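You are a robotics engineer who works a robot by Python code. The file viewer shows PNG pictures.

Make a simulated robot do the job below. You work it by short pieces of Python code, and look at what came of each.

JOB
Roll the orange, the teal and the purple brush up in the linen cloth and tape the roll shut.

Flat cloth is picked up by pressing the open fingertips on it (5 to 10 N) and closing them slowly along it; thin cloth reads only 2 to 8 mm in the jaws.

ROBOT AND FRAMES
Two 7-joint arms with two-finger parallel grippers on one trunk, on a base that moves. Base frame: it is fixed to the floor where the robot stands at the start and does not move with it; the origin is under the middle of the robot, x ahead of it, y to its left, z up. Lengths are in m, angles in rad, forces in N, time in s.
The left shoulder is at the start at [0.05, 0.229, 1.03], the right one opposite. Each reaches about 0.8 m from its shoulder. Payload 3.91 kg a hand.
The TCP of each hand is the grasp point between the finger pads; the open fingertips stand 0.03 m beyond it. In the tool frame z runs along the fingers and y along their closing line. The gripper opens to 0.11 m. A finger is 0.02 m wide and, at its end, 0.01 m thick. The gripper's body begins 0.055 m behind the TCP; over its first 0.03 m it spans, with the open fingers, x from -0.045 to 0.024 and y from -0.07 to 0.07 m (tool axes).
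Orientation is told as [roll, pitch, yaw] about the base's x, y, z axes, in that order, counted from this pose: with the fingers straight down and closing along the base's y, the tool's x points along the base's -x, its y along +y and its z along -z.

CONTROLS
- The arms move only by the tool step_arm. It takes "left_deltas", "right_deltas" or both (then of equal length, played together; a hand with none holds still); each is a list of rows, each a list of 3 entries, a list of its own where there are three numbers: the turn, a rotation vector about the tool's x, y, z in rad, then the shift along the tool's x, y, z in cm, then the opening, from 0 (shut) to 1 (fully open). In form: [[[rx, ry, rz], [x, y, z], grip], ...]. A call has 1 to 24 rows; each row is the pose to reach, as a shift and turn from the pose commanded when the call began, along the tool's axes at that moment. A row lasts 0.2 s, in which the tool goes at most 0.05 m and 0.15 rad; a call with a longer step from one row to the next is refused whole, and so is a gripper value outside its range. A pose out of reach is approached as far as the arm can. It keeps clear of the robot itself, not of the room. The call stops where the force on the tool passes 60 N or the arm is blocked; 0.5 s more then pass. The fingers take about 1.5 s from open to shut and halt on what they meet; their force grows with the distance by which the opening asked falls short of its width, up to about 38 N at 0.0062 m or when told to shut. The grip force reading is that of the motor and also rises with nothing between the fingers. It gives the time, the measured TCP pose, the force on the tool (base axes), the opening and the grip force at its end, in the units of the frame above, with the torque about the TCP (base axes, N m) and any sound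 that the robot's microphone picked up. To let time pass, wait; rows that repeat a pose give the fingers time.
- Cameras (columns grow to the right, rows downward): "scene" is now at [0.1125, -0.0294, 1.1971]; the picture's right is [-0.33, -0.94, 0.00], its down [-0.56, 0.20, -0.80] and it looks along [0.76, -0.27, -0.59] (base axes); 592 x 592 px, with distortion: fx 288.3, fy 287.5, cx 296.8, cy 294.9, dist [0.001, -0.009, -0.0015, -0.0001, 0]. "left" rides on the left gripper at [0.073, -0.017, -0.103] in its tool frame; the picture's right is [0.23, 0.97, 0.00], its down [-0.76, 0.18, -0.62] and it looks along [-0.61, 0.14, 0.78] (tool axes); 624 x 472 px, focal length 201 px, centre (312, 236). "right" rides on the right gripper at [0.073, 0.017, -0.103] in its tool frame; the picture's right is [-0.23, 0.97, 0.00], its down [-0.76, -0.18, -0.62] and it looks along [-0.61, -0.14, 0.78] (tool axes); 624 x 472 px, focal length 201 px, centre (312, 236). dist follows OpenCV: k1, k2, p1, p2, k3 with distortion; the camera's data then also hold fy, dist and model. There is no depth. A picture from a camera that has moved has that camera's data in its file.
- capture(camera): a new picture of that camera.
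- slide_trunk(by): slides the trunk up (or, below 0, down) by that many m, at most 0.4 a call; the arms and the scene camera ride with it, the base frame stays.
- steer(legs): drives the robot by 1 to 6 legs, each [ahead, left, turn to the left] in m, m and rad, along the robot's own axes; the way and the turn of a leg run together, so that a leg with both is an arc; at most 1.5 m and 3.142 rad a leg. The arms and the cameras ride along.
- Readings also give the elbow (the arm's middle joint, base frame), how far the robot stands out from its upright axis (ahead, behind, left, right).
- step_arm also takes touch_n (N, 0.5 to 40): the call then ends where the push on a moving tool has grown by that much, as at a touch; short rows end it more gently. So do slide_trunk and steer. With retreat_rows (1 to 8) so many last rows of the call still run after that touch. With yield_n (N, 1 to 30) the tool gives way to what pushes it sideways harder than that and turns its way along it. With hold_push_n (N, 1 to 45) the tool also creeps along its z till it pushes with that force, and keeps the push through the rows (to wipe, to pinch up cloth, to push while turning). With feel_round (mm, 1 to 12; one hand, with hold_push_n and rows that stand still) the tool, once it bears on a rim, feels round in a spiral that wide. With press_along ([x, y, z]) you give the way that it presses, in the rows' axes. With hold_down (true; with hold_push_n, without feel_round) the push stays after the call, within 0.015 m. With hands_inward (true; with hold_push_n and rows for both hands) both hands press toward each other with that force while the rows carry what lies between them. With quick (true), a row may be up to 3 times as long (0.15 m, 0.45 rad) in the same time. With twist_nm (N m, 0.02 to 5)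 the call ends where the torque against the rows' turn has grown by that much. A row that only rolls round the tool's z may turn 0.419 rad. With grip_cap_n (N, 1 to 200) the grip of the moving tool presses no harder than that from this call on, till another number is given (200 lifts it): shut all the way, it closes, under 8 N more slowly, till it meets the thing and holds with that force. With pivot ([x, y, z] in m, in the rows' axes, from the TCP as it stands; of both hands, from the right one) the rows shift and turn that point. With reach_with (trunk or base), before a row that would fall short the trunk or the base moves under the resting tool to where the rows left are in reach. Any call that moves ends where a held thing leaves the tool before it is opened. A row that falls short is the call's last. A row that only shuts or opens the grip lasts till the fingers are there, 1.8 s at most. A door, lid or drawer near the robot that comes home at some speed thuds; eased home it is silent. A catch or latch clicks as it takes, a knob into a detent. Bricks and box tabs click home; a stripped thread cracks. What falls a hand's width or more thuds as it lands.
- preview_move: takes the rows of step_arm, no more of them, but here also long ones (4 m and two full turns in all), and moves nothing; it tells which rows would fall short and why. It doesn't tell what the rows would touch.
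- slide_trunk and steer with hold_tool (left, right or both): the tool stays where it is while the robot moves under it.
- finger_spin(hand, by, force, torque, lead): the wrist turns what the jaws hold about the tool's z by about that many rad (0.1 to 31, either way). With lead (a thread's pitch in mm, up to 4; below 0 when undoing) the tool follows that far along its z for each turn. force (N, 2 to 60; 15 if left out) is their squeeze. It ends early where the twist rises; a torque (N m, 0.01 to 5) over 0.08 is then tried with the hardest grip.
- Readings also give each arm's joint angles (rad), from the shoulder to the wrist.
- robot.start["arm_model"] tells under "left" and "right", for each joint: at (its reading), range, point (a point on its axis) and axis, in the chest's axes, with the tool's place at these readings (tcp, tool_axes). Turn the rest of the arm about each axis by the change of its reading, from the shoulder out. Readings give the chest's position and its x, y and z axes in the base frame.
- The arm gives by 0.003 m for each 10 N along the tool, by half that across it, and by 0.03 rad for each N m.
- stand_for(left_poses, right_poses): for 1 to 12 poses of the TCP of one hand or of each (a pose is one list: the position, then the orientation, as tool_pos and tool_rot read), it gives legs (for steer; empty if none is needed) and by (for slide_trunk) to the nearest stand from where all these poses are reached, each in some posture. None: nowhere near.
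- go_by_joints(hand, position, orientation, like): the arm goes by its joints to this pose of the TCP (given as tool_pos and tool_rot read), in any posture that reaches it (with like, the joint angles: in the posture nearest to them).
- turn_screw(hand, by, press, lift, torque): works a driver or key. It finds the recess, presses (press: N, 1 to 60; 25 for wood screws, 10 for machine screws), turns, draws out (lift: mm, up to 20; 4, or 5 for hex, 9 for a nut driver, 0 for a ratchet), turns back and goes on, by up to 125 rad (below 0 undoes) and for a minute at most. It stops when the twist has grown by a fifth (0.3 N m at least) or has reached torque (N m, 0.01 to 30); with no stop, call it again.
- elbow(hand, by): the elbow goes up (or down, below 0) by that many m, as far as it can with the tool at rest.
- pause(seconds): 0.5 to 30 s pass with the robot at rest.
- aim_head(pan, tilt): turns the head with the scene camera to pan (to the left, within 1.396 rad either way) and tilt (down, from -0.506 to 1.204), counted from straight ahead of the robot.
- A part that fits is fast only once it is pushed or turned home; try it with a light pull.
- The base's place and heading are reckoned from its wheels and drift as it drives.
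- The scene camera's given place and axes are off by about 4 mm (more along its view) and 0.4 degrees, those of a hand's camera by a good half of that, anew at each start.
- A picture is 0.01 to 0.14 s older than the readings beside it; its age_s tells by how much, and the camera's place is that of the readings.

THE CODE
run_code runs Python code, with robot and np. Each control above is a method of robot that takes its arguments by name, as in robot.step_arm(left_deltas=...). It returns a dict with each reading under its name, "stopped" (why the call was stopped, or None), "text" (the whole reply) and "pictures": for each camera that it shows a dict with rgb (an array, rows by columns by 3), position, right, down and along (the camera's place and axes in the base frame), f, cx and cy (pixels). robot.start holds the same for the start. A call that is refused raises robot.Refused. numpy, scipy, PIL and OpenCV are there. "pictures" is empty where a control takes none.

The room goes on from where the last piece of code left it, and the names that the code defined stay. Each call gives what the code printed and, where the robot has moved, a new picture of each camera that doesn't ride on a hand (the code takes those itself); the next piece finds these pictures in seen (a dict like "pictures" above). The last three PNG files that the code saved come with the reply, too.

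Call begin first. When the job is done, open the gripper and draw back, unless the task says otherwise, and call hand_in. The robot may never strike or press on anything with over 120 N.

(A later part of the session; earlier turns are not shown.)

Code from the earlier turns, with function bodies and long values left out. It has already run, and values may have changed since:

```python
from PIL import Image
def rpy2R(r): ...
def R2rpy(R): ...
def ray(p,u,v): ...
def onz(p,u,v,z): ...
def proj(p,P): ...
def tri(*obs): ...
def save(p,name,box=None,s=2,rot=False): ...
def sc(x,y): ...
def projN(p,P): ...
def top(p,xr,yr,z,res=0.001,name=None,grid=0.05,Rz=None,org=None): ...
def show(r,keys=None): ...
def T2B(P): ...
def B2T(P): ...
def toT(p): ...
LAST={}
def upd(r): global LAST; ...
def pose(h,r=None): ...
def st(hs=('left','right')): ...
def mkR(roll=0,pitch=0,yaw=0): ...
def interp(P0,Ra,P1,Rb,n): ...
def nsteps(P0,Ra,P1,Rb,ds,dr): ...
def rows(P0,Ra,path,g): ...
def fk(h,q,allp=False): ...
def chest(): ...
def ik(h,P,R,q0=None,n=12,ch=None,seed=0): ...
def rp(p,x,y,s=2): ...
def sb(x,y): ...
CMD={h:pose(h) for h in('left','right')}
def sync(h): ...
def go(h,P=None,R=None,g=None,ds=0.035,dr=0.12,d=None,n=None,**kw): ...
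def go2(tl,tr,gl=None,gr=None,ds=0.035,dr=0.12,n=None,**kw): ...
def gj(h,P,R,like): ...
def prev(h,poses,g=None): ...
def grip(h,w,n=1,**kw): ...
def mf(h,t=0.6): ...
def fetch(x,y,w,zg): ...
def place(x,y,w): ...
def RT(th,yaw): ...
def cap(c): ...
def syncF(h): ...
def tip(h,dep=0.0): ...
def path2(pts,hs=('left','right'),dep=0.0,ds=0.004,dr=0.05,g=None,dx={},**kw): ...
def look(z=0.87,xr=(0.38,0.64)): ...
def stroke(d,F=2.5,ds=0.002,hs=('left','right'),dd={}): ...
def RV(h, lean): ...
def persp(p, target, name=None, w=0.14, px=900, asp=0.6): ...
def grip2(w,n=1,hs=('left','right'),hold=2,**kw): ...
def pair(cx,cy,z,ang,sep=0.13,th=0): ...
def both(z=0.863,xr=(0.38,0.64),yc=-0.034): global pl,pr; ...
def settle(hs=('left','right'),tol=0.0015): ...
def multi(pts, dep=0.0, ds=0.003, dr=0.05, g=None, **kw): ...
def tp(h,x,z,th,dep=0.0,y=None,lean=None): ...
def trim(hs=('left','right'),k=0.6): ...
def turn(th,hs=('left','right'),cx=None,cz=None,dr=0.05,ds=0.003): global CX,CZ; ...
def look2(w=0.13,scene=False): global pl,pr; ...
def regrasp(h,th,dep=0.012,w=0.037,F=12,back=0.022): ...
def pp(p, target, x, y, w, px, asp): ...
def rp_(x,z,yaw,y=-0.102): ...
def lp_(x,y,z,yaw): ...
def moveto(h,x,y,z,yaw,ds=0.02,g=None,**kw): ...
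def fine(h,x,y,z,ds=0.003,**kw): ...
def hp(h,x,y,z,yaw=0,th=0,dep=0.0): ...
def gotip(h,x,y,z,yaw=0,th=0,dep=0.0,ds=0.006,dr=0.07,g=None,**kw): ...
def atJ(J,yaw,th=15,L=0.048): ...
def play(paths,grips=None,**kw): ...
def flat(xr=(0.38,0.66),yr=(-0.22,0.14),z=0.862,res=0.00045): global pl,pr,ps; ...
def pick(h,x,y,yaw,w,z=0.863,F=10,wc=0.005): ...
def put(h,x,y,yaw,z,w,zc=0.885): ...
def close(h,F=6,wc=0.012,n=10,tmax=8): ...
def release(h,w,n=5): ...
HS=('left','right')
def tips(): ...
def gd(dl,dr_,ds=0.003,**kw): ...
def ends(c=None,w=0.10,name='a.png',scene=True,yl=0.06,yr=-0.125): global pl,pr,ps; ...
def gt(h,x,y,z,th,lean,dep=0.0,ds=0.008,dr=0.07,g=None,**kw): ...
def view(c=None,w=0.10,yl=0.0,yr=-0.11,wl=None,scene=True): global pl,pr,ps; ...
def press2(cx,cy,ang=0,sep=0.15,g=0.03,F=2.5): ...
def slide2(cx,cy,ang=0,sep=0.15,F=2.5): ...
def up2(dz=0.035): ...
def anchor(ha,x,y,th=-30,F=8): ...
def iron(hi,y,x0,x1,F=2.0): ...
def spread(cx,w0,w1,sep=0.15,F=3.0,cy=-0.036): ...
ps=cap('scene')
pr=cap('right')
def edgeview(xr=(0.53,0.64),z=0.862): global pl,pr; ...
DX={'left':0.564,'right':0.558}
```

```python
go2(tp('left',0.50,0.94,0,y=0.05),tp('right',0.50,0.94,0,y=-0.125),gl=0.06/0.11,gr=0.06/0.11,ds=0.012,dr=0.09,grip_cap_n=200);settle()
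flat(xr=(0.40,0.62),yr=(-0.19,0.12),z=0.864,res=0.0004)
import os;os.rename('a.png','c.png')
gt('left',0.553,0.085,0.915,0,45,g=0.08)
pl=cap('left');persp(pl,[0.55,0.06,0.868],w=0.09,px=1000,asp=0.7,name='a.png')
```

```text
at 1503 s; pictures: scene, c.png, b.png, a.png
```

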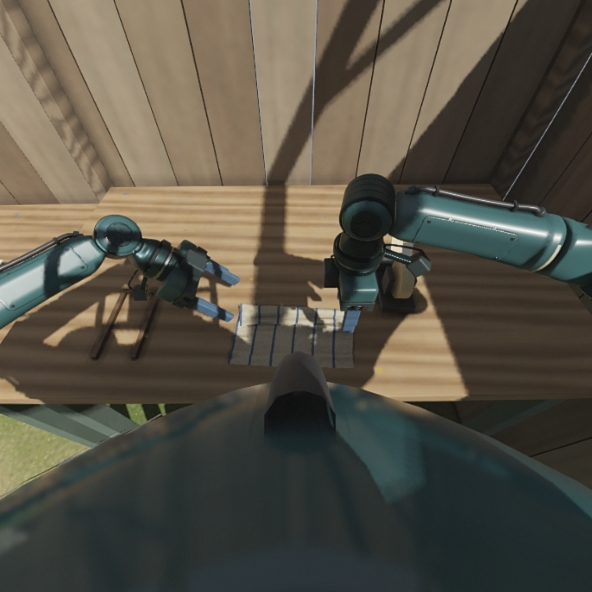

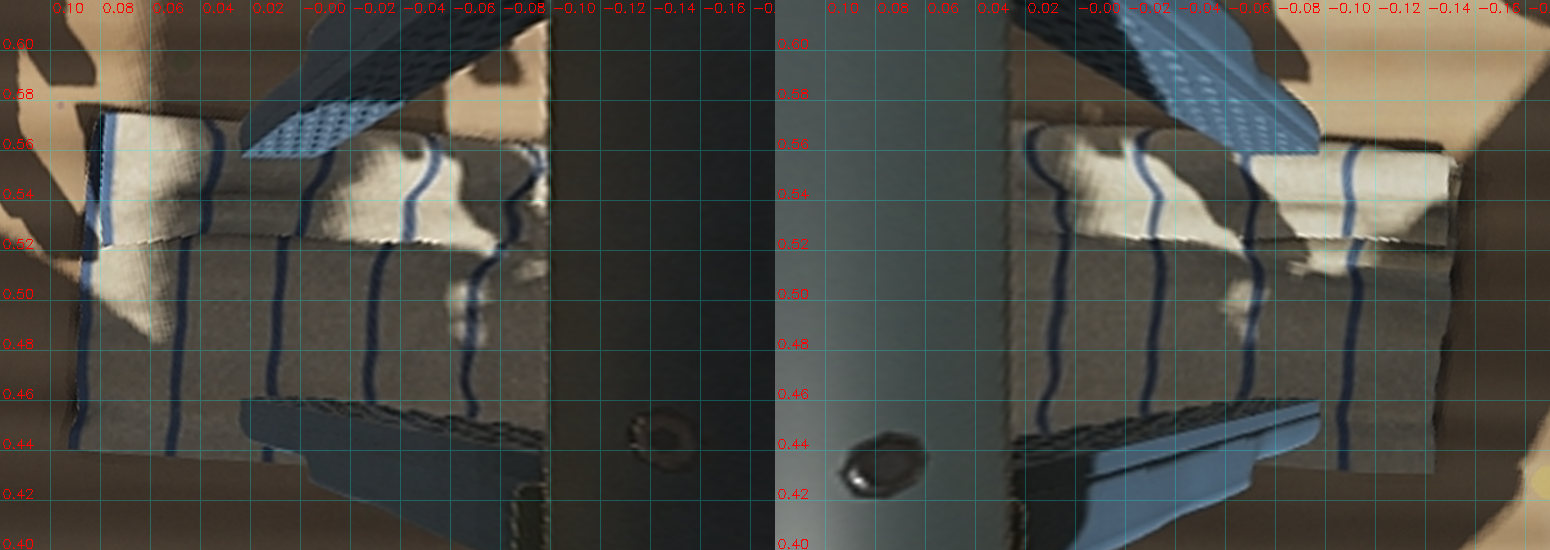

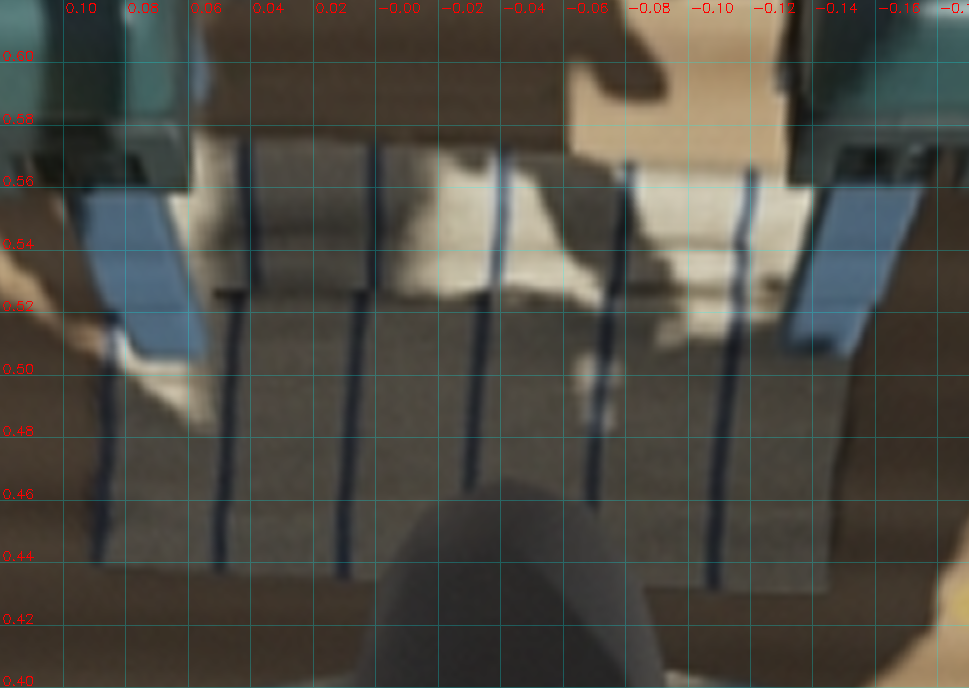

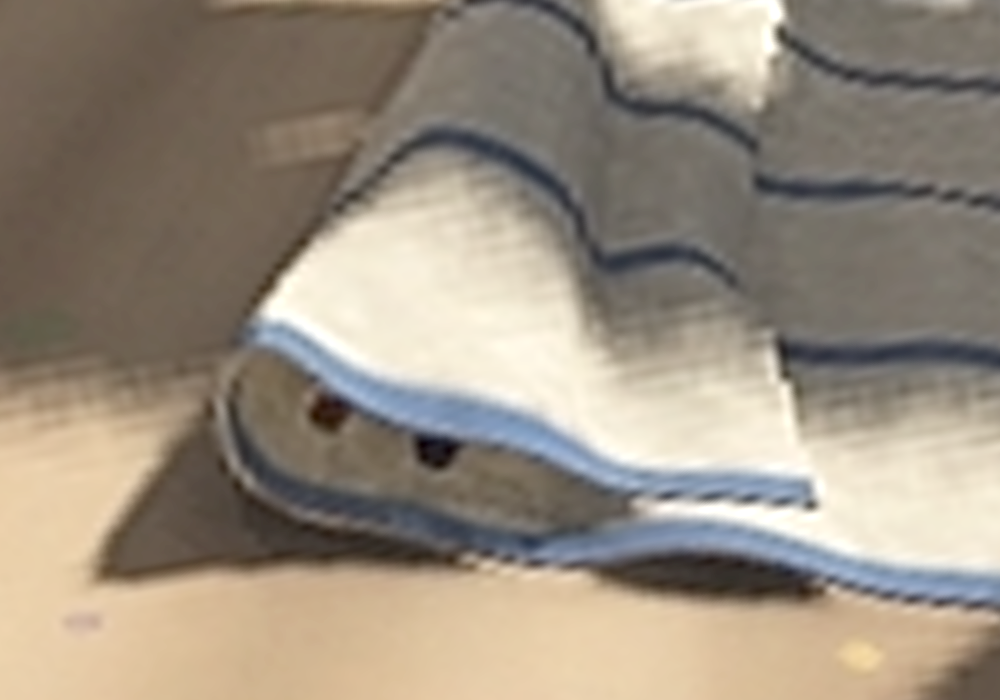

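```python
YY={'left':0.054,'right':-0.106}
gt('left',0.50,0.06,0.94,0,0,g=0.021,dr=0.1,ds=0.012)
go2(tp('left',0.451,0.91,0),tp('right',0.4465,0.91,0),gl=0.021/0.11,gr=0.021/0.11,ds=0.015,grip_cap_n=200);settle();trim(k=0.7)
go2(tp('left',0.451,0.868,0),tp('right',0.4465,0.868,0),ds=0.006)
print(tips(),LAST['left_opening'],LAST['right_opening'])
def edgeview(xr=(0.53,0.64),z=0.862):
    global pl,pr
    pl=cap('left');pr=cap('right')
    Image.fromarray(np.hstack([top(pl,xr,(0.0,0.11),z,res=0.00016,grid=0.01),top(pr,xr,(-0.17,-0.06),z,res=0.00016,grid=0.01)])).save('a.png')
edgeview((0.40,0.51))
```

```text
{'left': array([0.4516, 0.0532, 0.8652]), 'right': array([ 0.4472, -0.1051,  0.867 ])} 0.0209 0.0208
at 1509 s; pictures: scene, a.png
```

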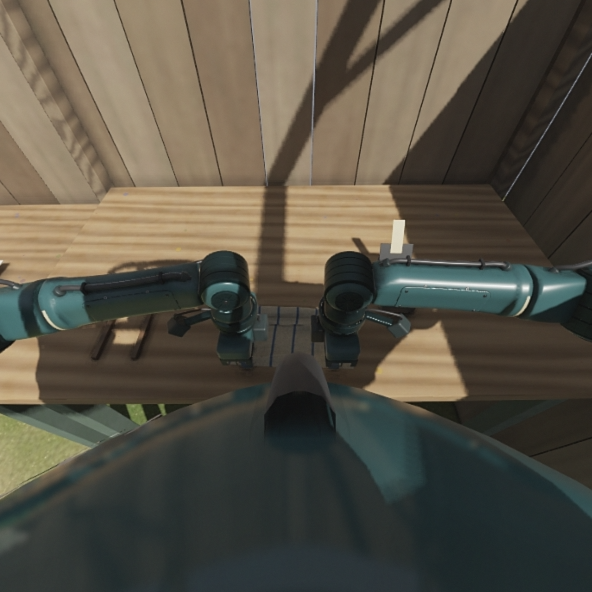

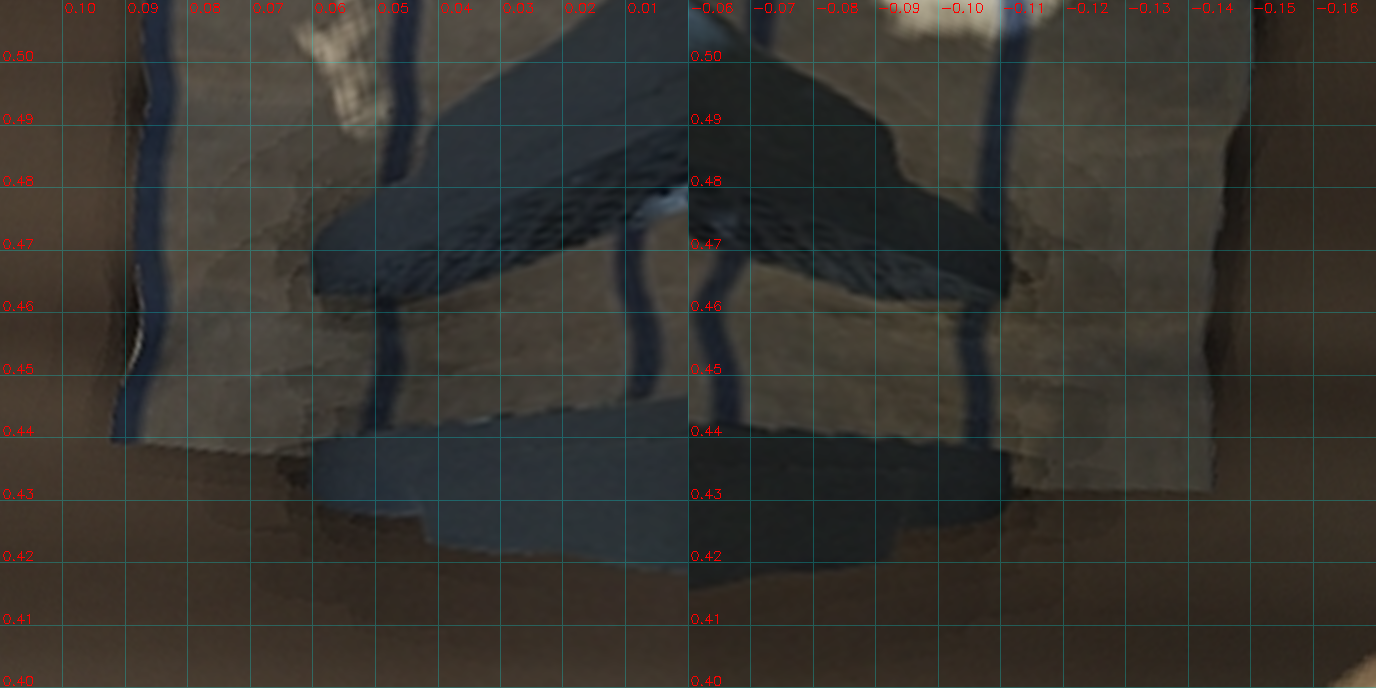

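```python
gd([0.0015,0,0],[-0.002,0,-0.001],ds=0.002)
play({h:[CMD[h]]*10 for h in HS},hold_push_n=6)
for h in HS: syncF(h)
print(tips())
grip2(0.0,n=12,hold=3,hold_push_n=6,grip_cap_n=20)
for h in HS: syncF(h)
settle();st();print(tips())
pl=cap('left');pr=cap('right');xr=(0.42,0.59)
Image.fromarray(np.hstack([top(pl,xr,(-0.05,0.11),0.864,res=0.00022,grid=0.01),top(pr,xr,(-0.17,-0.01),0.864,res=0.00022,grid=0.01)])).save('a.png')
```

```text
{'left': array([0.4539, 0.0529, 0.8623]), 'right': array([ 0.4455, -0.1056,  0.8605])}
left pos [0.4535 0.0526 0.8923] rpy [ 1.000e-03 -3.000e-03 -1.575e+00] F [0.6 0.5 6.5] M [ 0.   -0.02  0.02] open 0.0016 gf 19.7
right pos [ 0.4467 -0.1053  0.8908] rpy [0.002 0.006 1.567] F [-0.1 -0.3  6.8] M [-0.01  0.03  0.01] open 0.0017 gf 19.7
  t 1525.3 stopped None
{'left': array([0.4535, 0.0525, 0.8623]), 'right': array([ 0.4467, -0.1055,  0.8608])}
at 1525 s; pictures: scene, a.png
```

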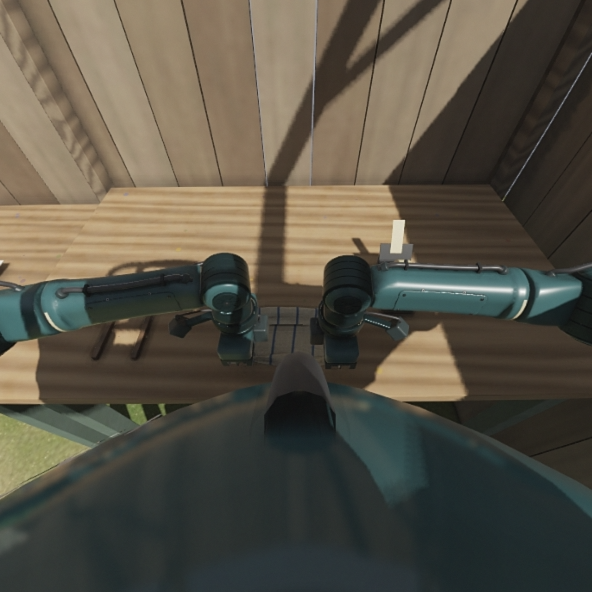

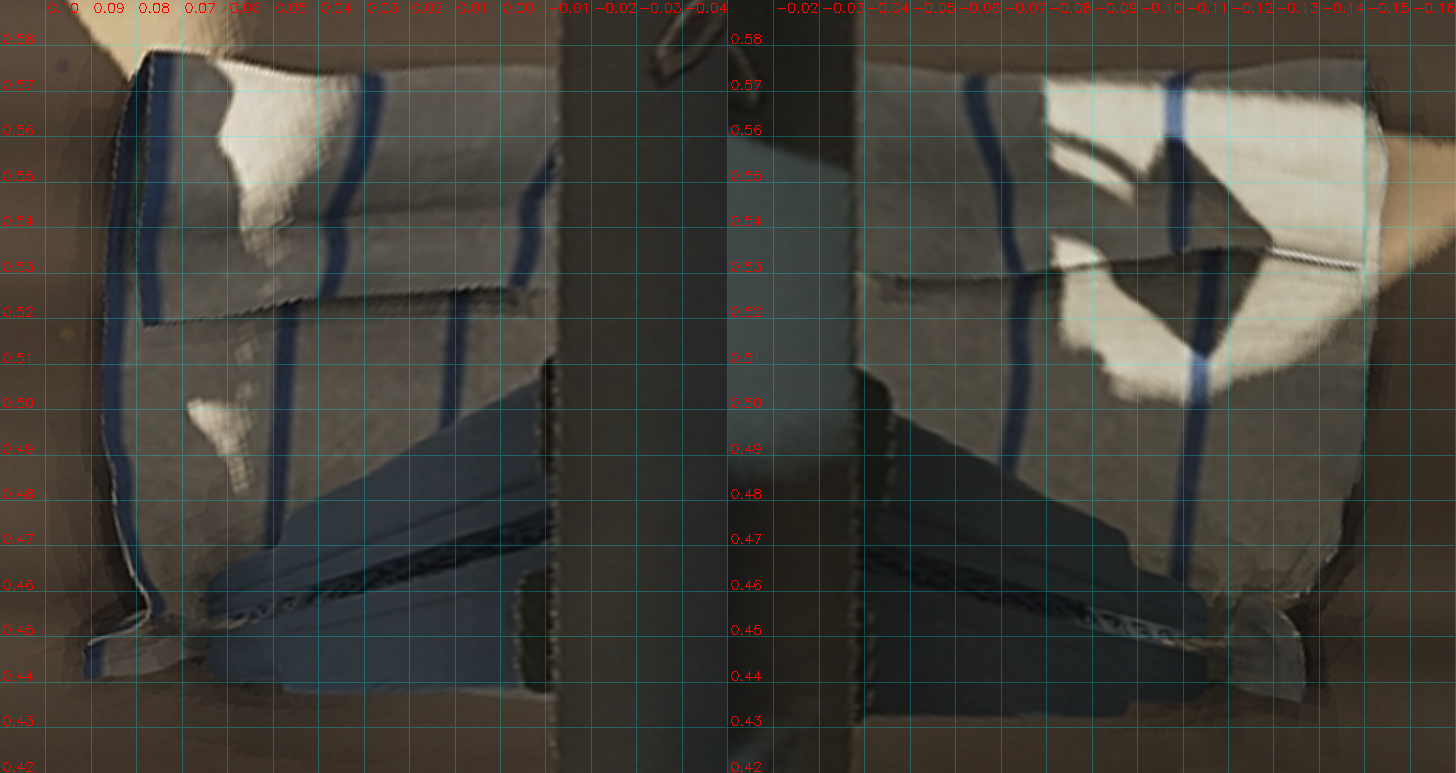

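```python
YY={'left':0.0525,'right':-0.1055}
DX={'left':0.550,'right':0.5445}
print(prev('left',[tp('left',0.615,0.878,30)]));print(prev('right',[tp('right',0.61,0.878,30)]))
path2([(-0.0958,0.872,0),(-0.0935,0.884,0),(-0.0840,0.9065,0),(-0.0695,0.9255,0),(-0.051,0.9395,0),(-0.030,0.9485,0),(-0.008,0.9515,3)],ds=0.004,dr=0.035,dx=DX)
print(tips());st()
ends((0.553,0.876),w=0.10,yl=0.07,yr=-0.135)
```

```text
every row is in reach
every row is in reach
{'left': array([0.5419, 0.054 , 0.949 ]), 'right': array([ 0.5353, -0.1066,  0.953 ])}
left pos [0.5435 0.0539 0.979 ] rpy [-0.055  0.006 -1.566] F [ 0.3 -0.5  0. ] M [ 0.01 -0.02 -0.02] open 0.0016 gf 19.8
right pos [ 0.5368 -0.1066  0.983 ] rpy [ 4.900e-02 -1.000e-03  1.574e+00] F [ 0.1 -0.2 -0.5] M [ 0.01 -0.01  0.01] open 0.0017 gf 19.3
  t 1533.9 stopped None
at 1534 s; pictures: scene, a.png, b.png
```

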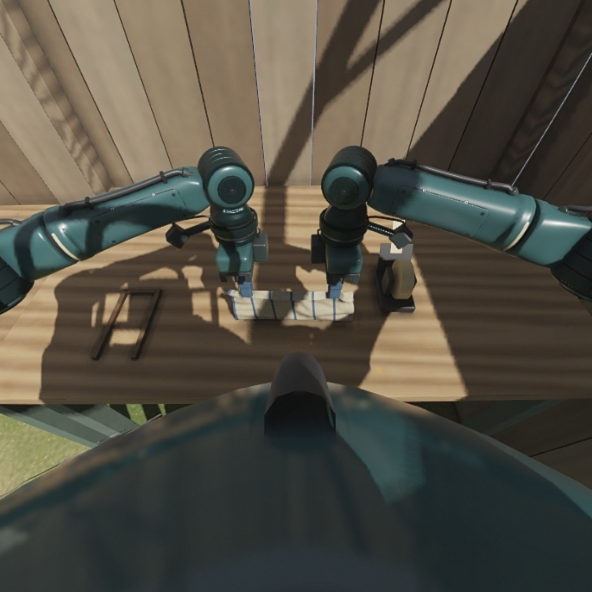

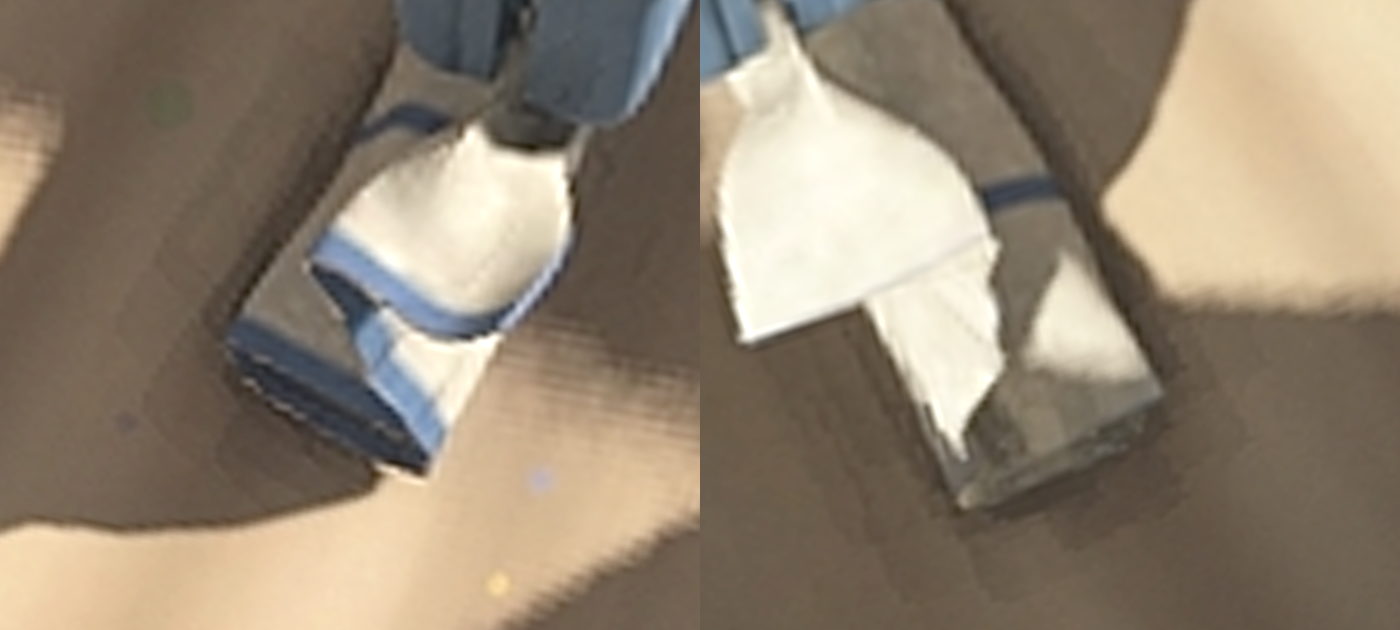

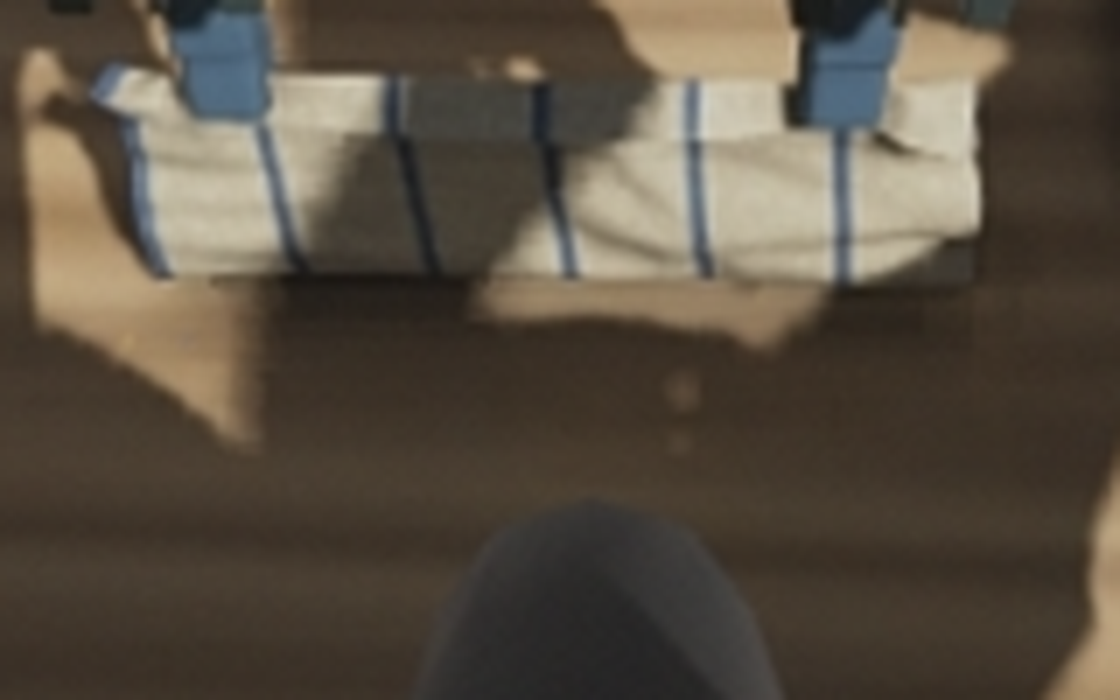

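```python
def snap(xr=(0.50,0.63),z=0.866,name='c.png',res=0.00022):
    global pl,pr,ps
    pl=cap('left');pr=cap('right');ps=cap('scene')
    a=np.hstack([top(pl,xr,(-0.05,0.11),z,res=res,grid=0.01),top(pr,xr,(-0.18,-0.02),z,res=res,grid=0.01)])
    b=top(ps,xr,(-0.195,0.125),z,res=res,grid=0.01)
    w=min(a.shape[1],b.shape[1]);Image.fromarray(np.vstack([a[:,:w],b[:,:w]])).save(name)
snap(name='c.png')
gd([0,0,0.005],[0,0,0.002],ds=0.001);print(tips())
snap(name='a.png')
```

```text
{'left': array([0.5418, 0.0531, 0.9539]), 'right': array([ 0.5342, -0.1068,  0.9536])}
at 1535 s; pictures: scene, c.png, a.png
```

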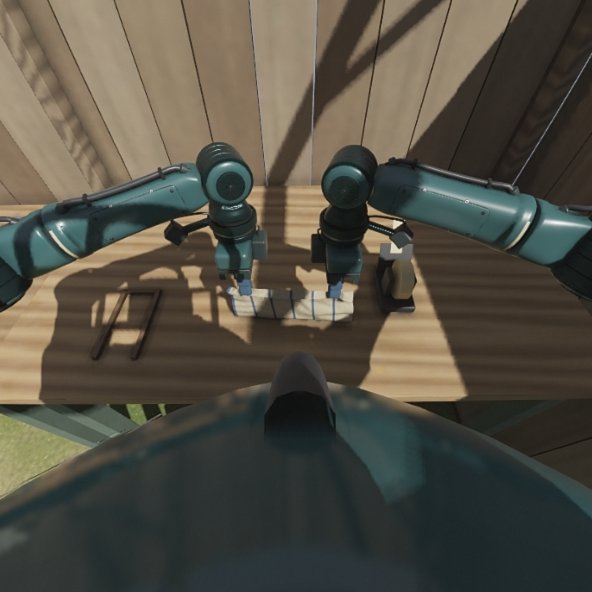

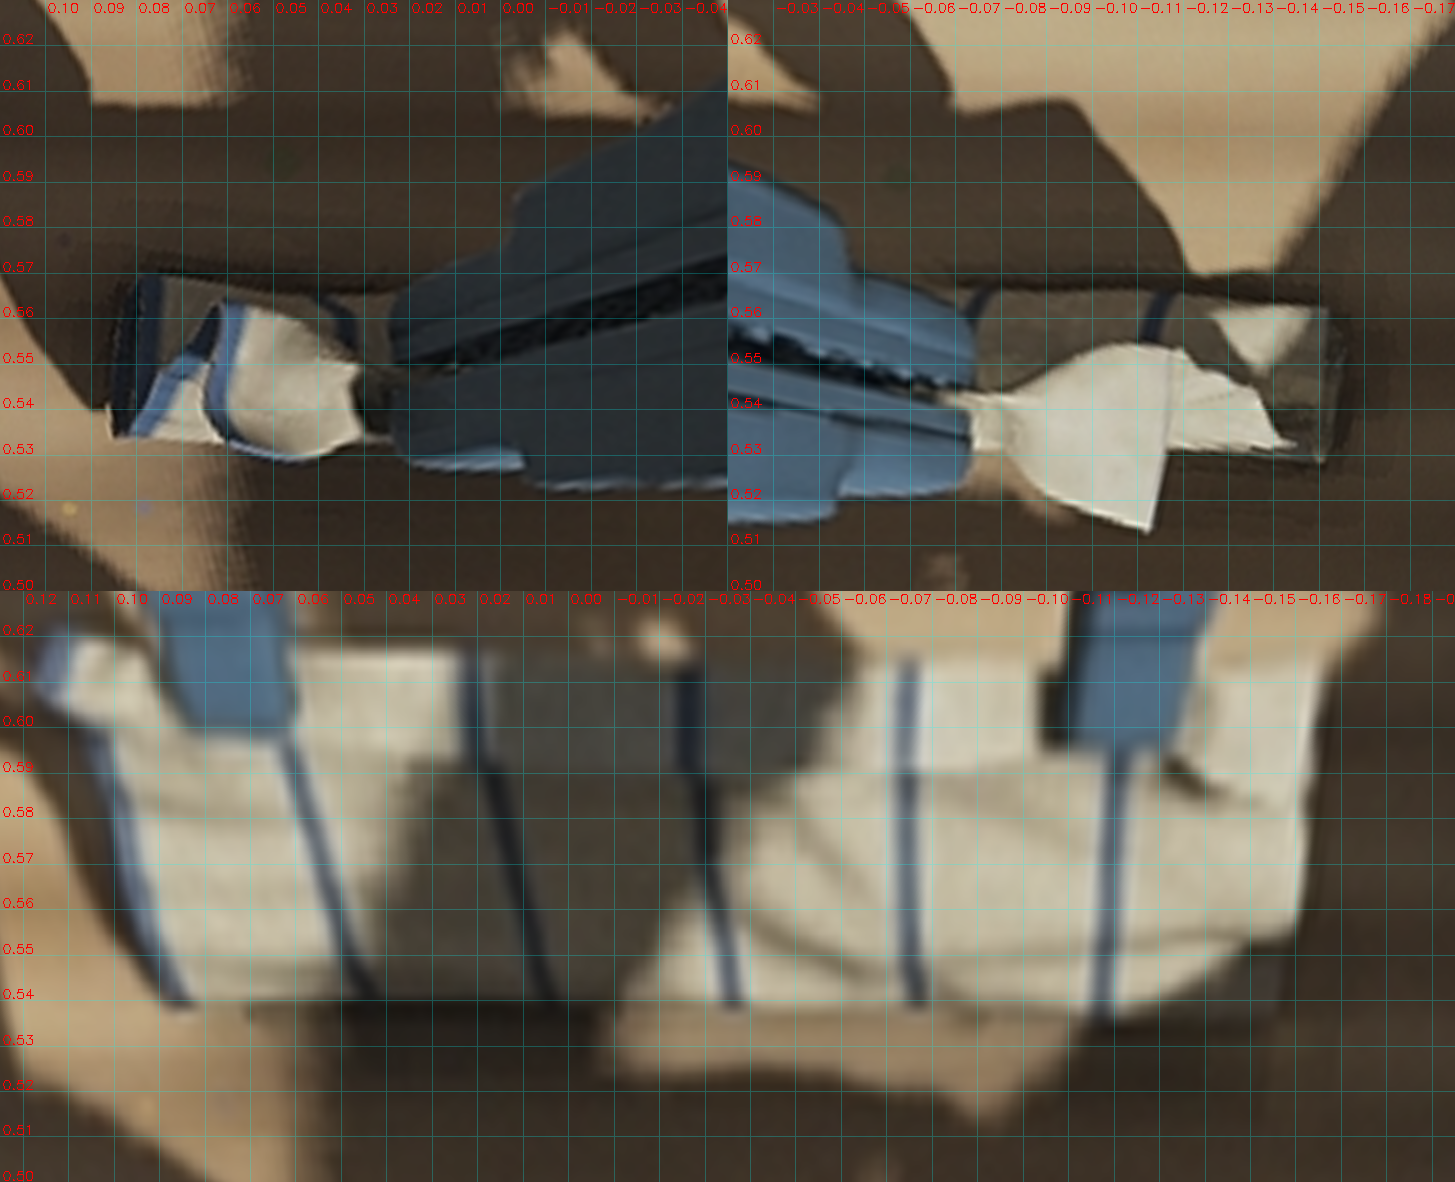

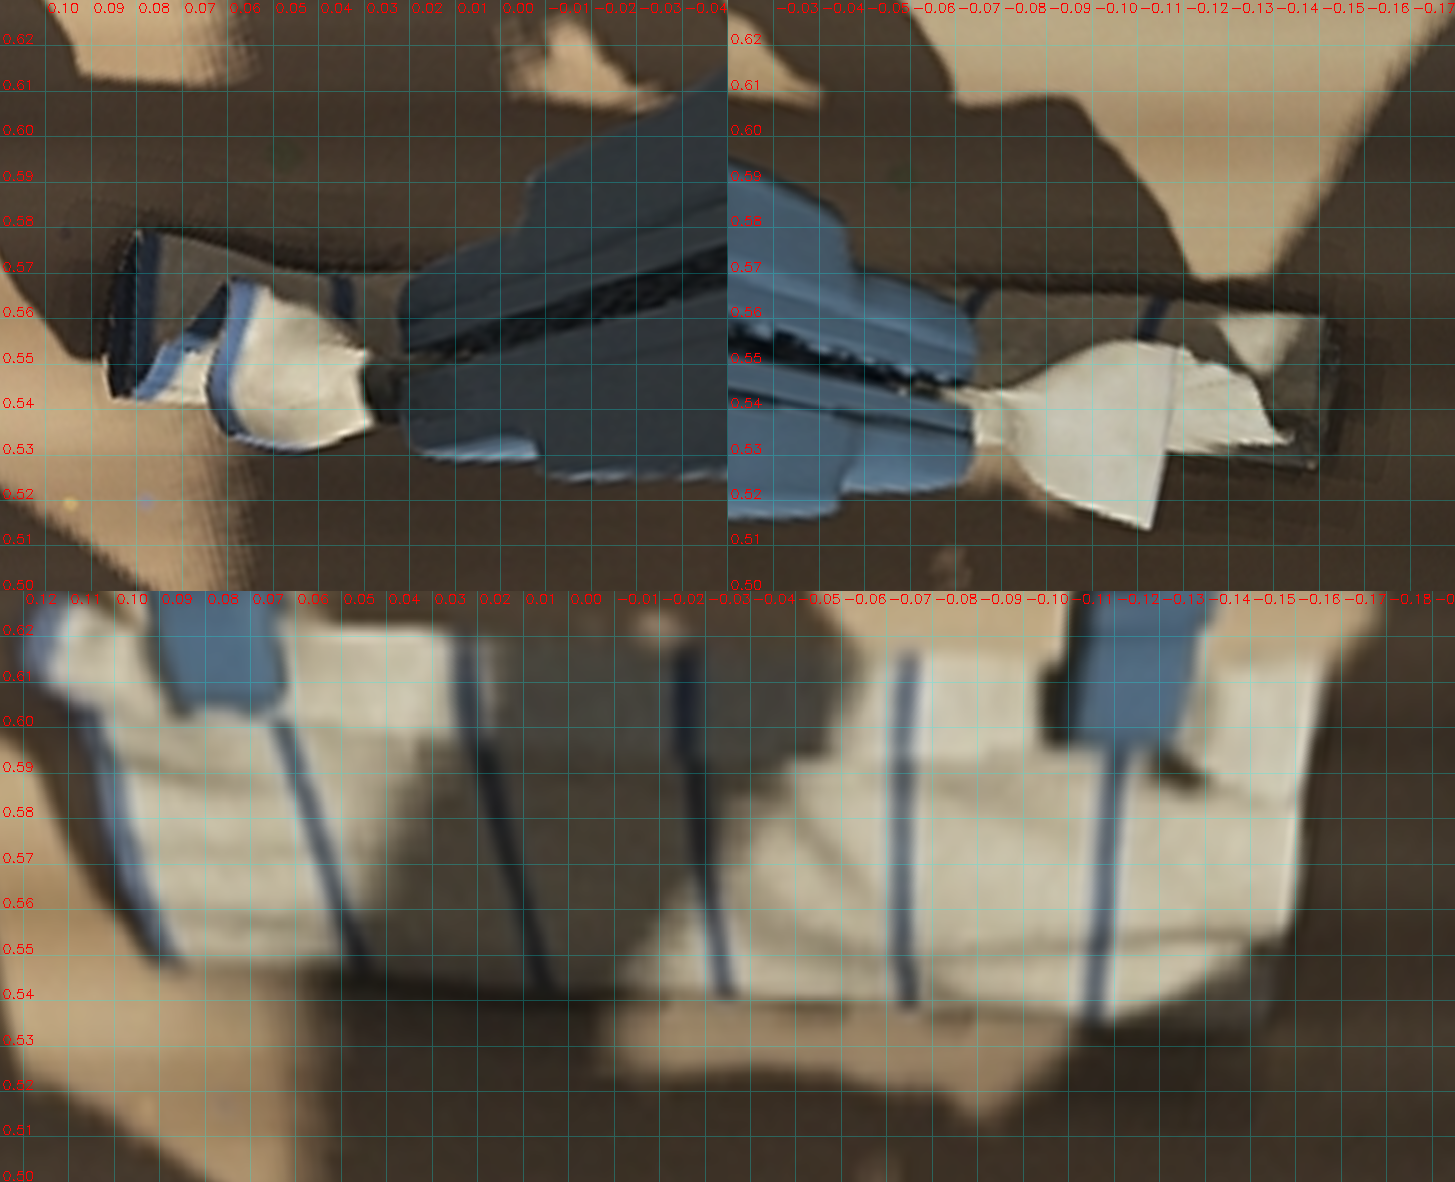

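```python
DX={'left':0.548,'right':0.543}
path2([(-0.004,0.9505,4),(0.019,0.9455,10),(0.043,0.9315,18),(0.0585,0.9135,25)],ds=0.003,dr=0.035,dx=DX)
print(tips())
ends((0.56,0.876),w=0.10,yl=0.07,yr=-0.135,name='c.png',scene=False)
path2([(0.0655,0.893,30),(0.066,0.880,33)],ds=0.003,dr=0.035,dx=DX)
print(tips());st()
ends((0.57,0.872),w=0.12,yl=0.07,yr=-0.135)
```

```text
{'left': array([0.6059, 0.0542, 0.9117]), 'right': array([ 0.6004, -0.1061,  0.9145])}
OFF left [-0.0037  0.0007  0.0071] 0.036
OFF right [-0.0035 -0.0006  0.0085] 0.037
{'left': array([0.6112, 0.0533, 0.8866]), 'right': array([ 0.6064, -0.1062,  0.888 ])}
left pos [0.6267 0.0532 0.9123] rpy [-0.541  0.008 -1.566] F [0.2 0.1 0. ] M [ 0.   -0.01  0.  ] open 0.0016 gf 19.7
right pos [ 0.6218 -0.1061  0.9137] rpy [0.539 0.002 1.574] F [-0.3 -0.3  0.5] M [ 0.02 -0.01 -0.01] open 0.0017 gf 19.4
  t 1545.1 stopped None
at 1545 s; pictures: scene, c.png, a.png, b.png
```

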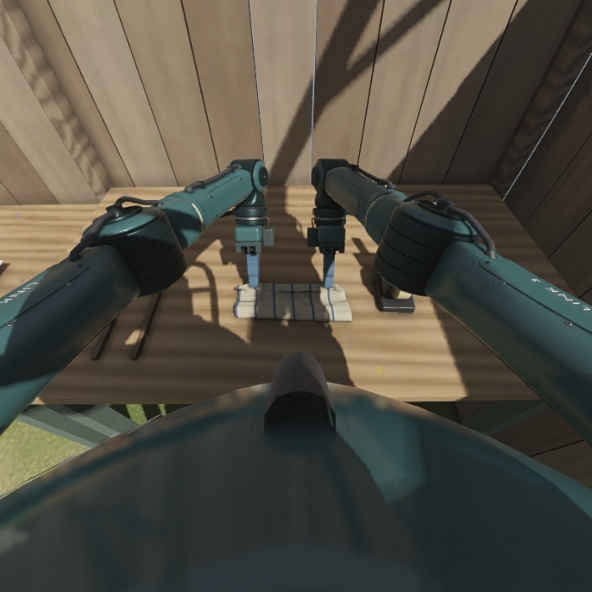

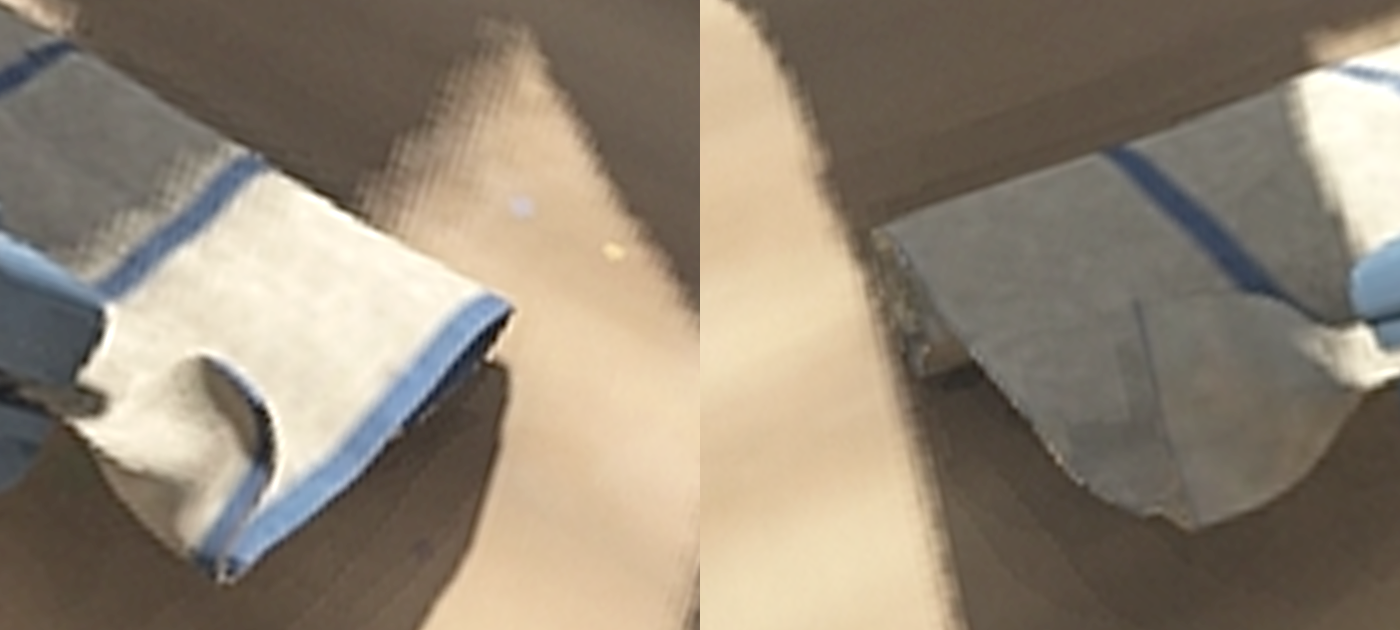

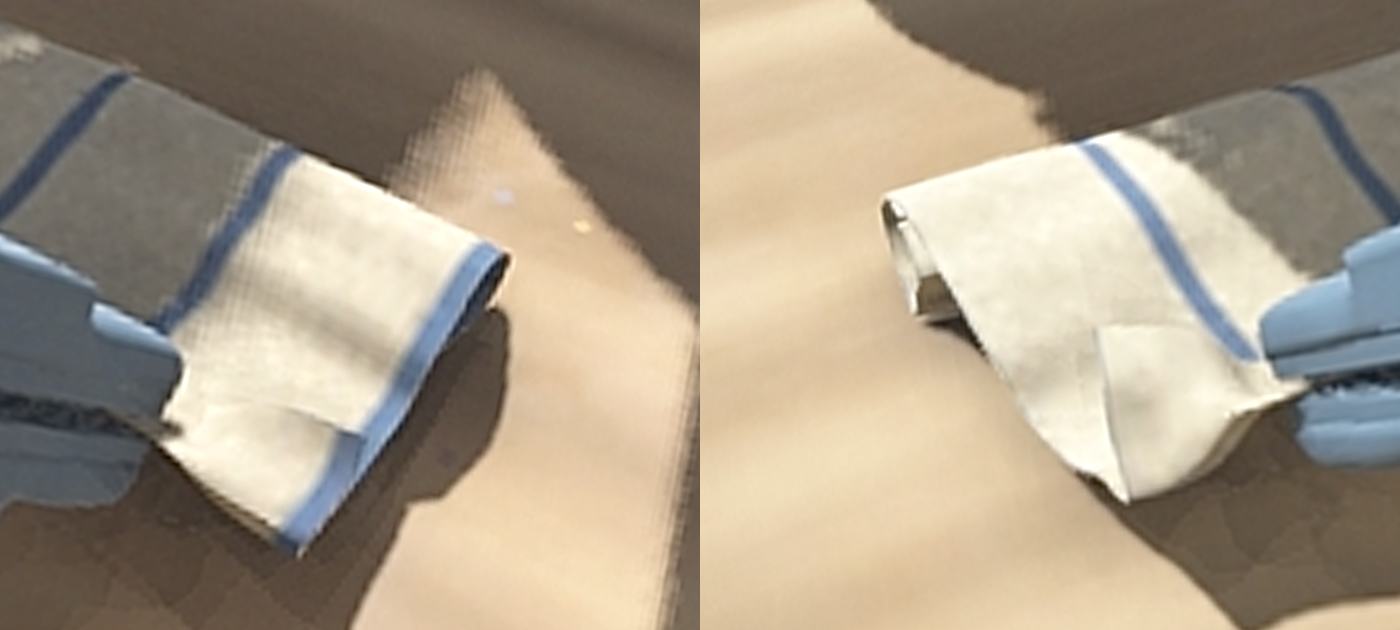

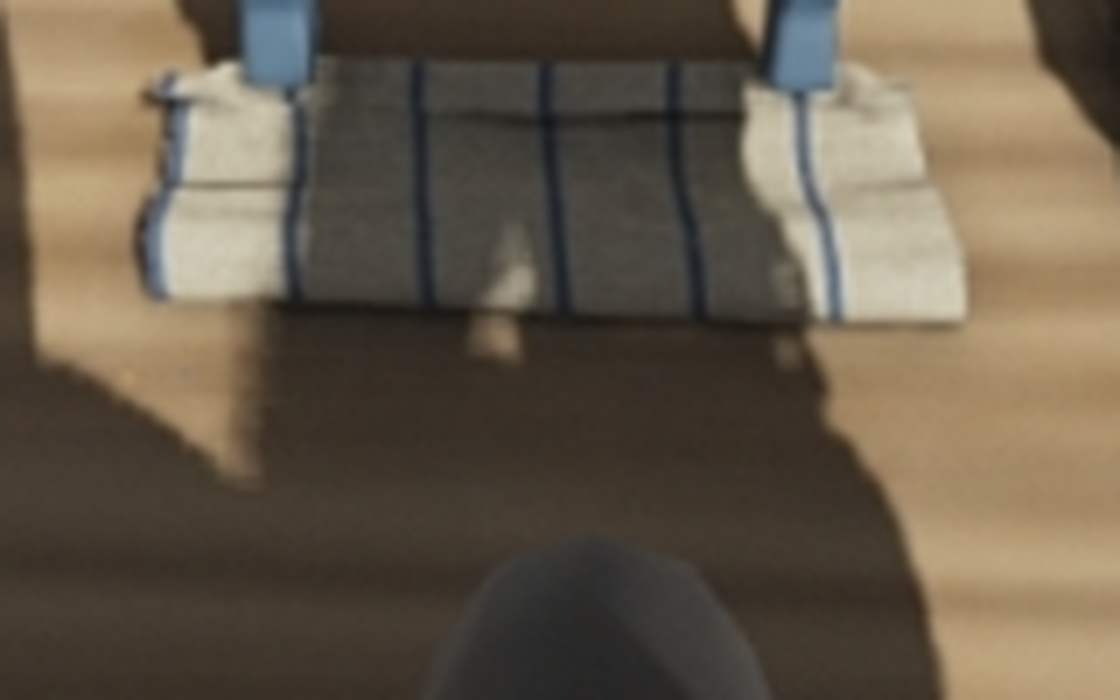

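```python
sync('left');sync('right')
path2([(0.066,0.882,26)],ds=0.002,dr=0.03,dx=DX);print(tips())
for h in ('left','right'):
    release(h,0.013,n=5)
    gt(h,DX[h]+0.066+0.022,YY[h],0.902,15,0,ds=0.003,dr=0.04)
ends((0.58,0.872),w=0.13,yl=0.07,yr=-0.135,name='c.png',scene=False)
go2(tp('left',0.60,0.94,0),tp('right',0.60,0.94,0),ds=0.012,dr=0.09,gl=0.06/0.11,gr=0.06/0.11,grip_cap_n=200);settle()
snap(xr=(0.51,0.66),name='a.png')
```

```text
{'left': array([0.6133, 0.053 , 0.8819]), 'right': array([ 0.609 , -0.1048,  0.8826])}
at 1556 s; pictures: scene, c.png, a.png
```

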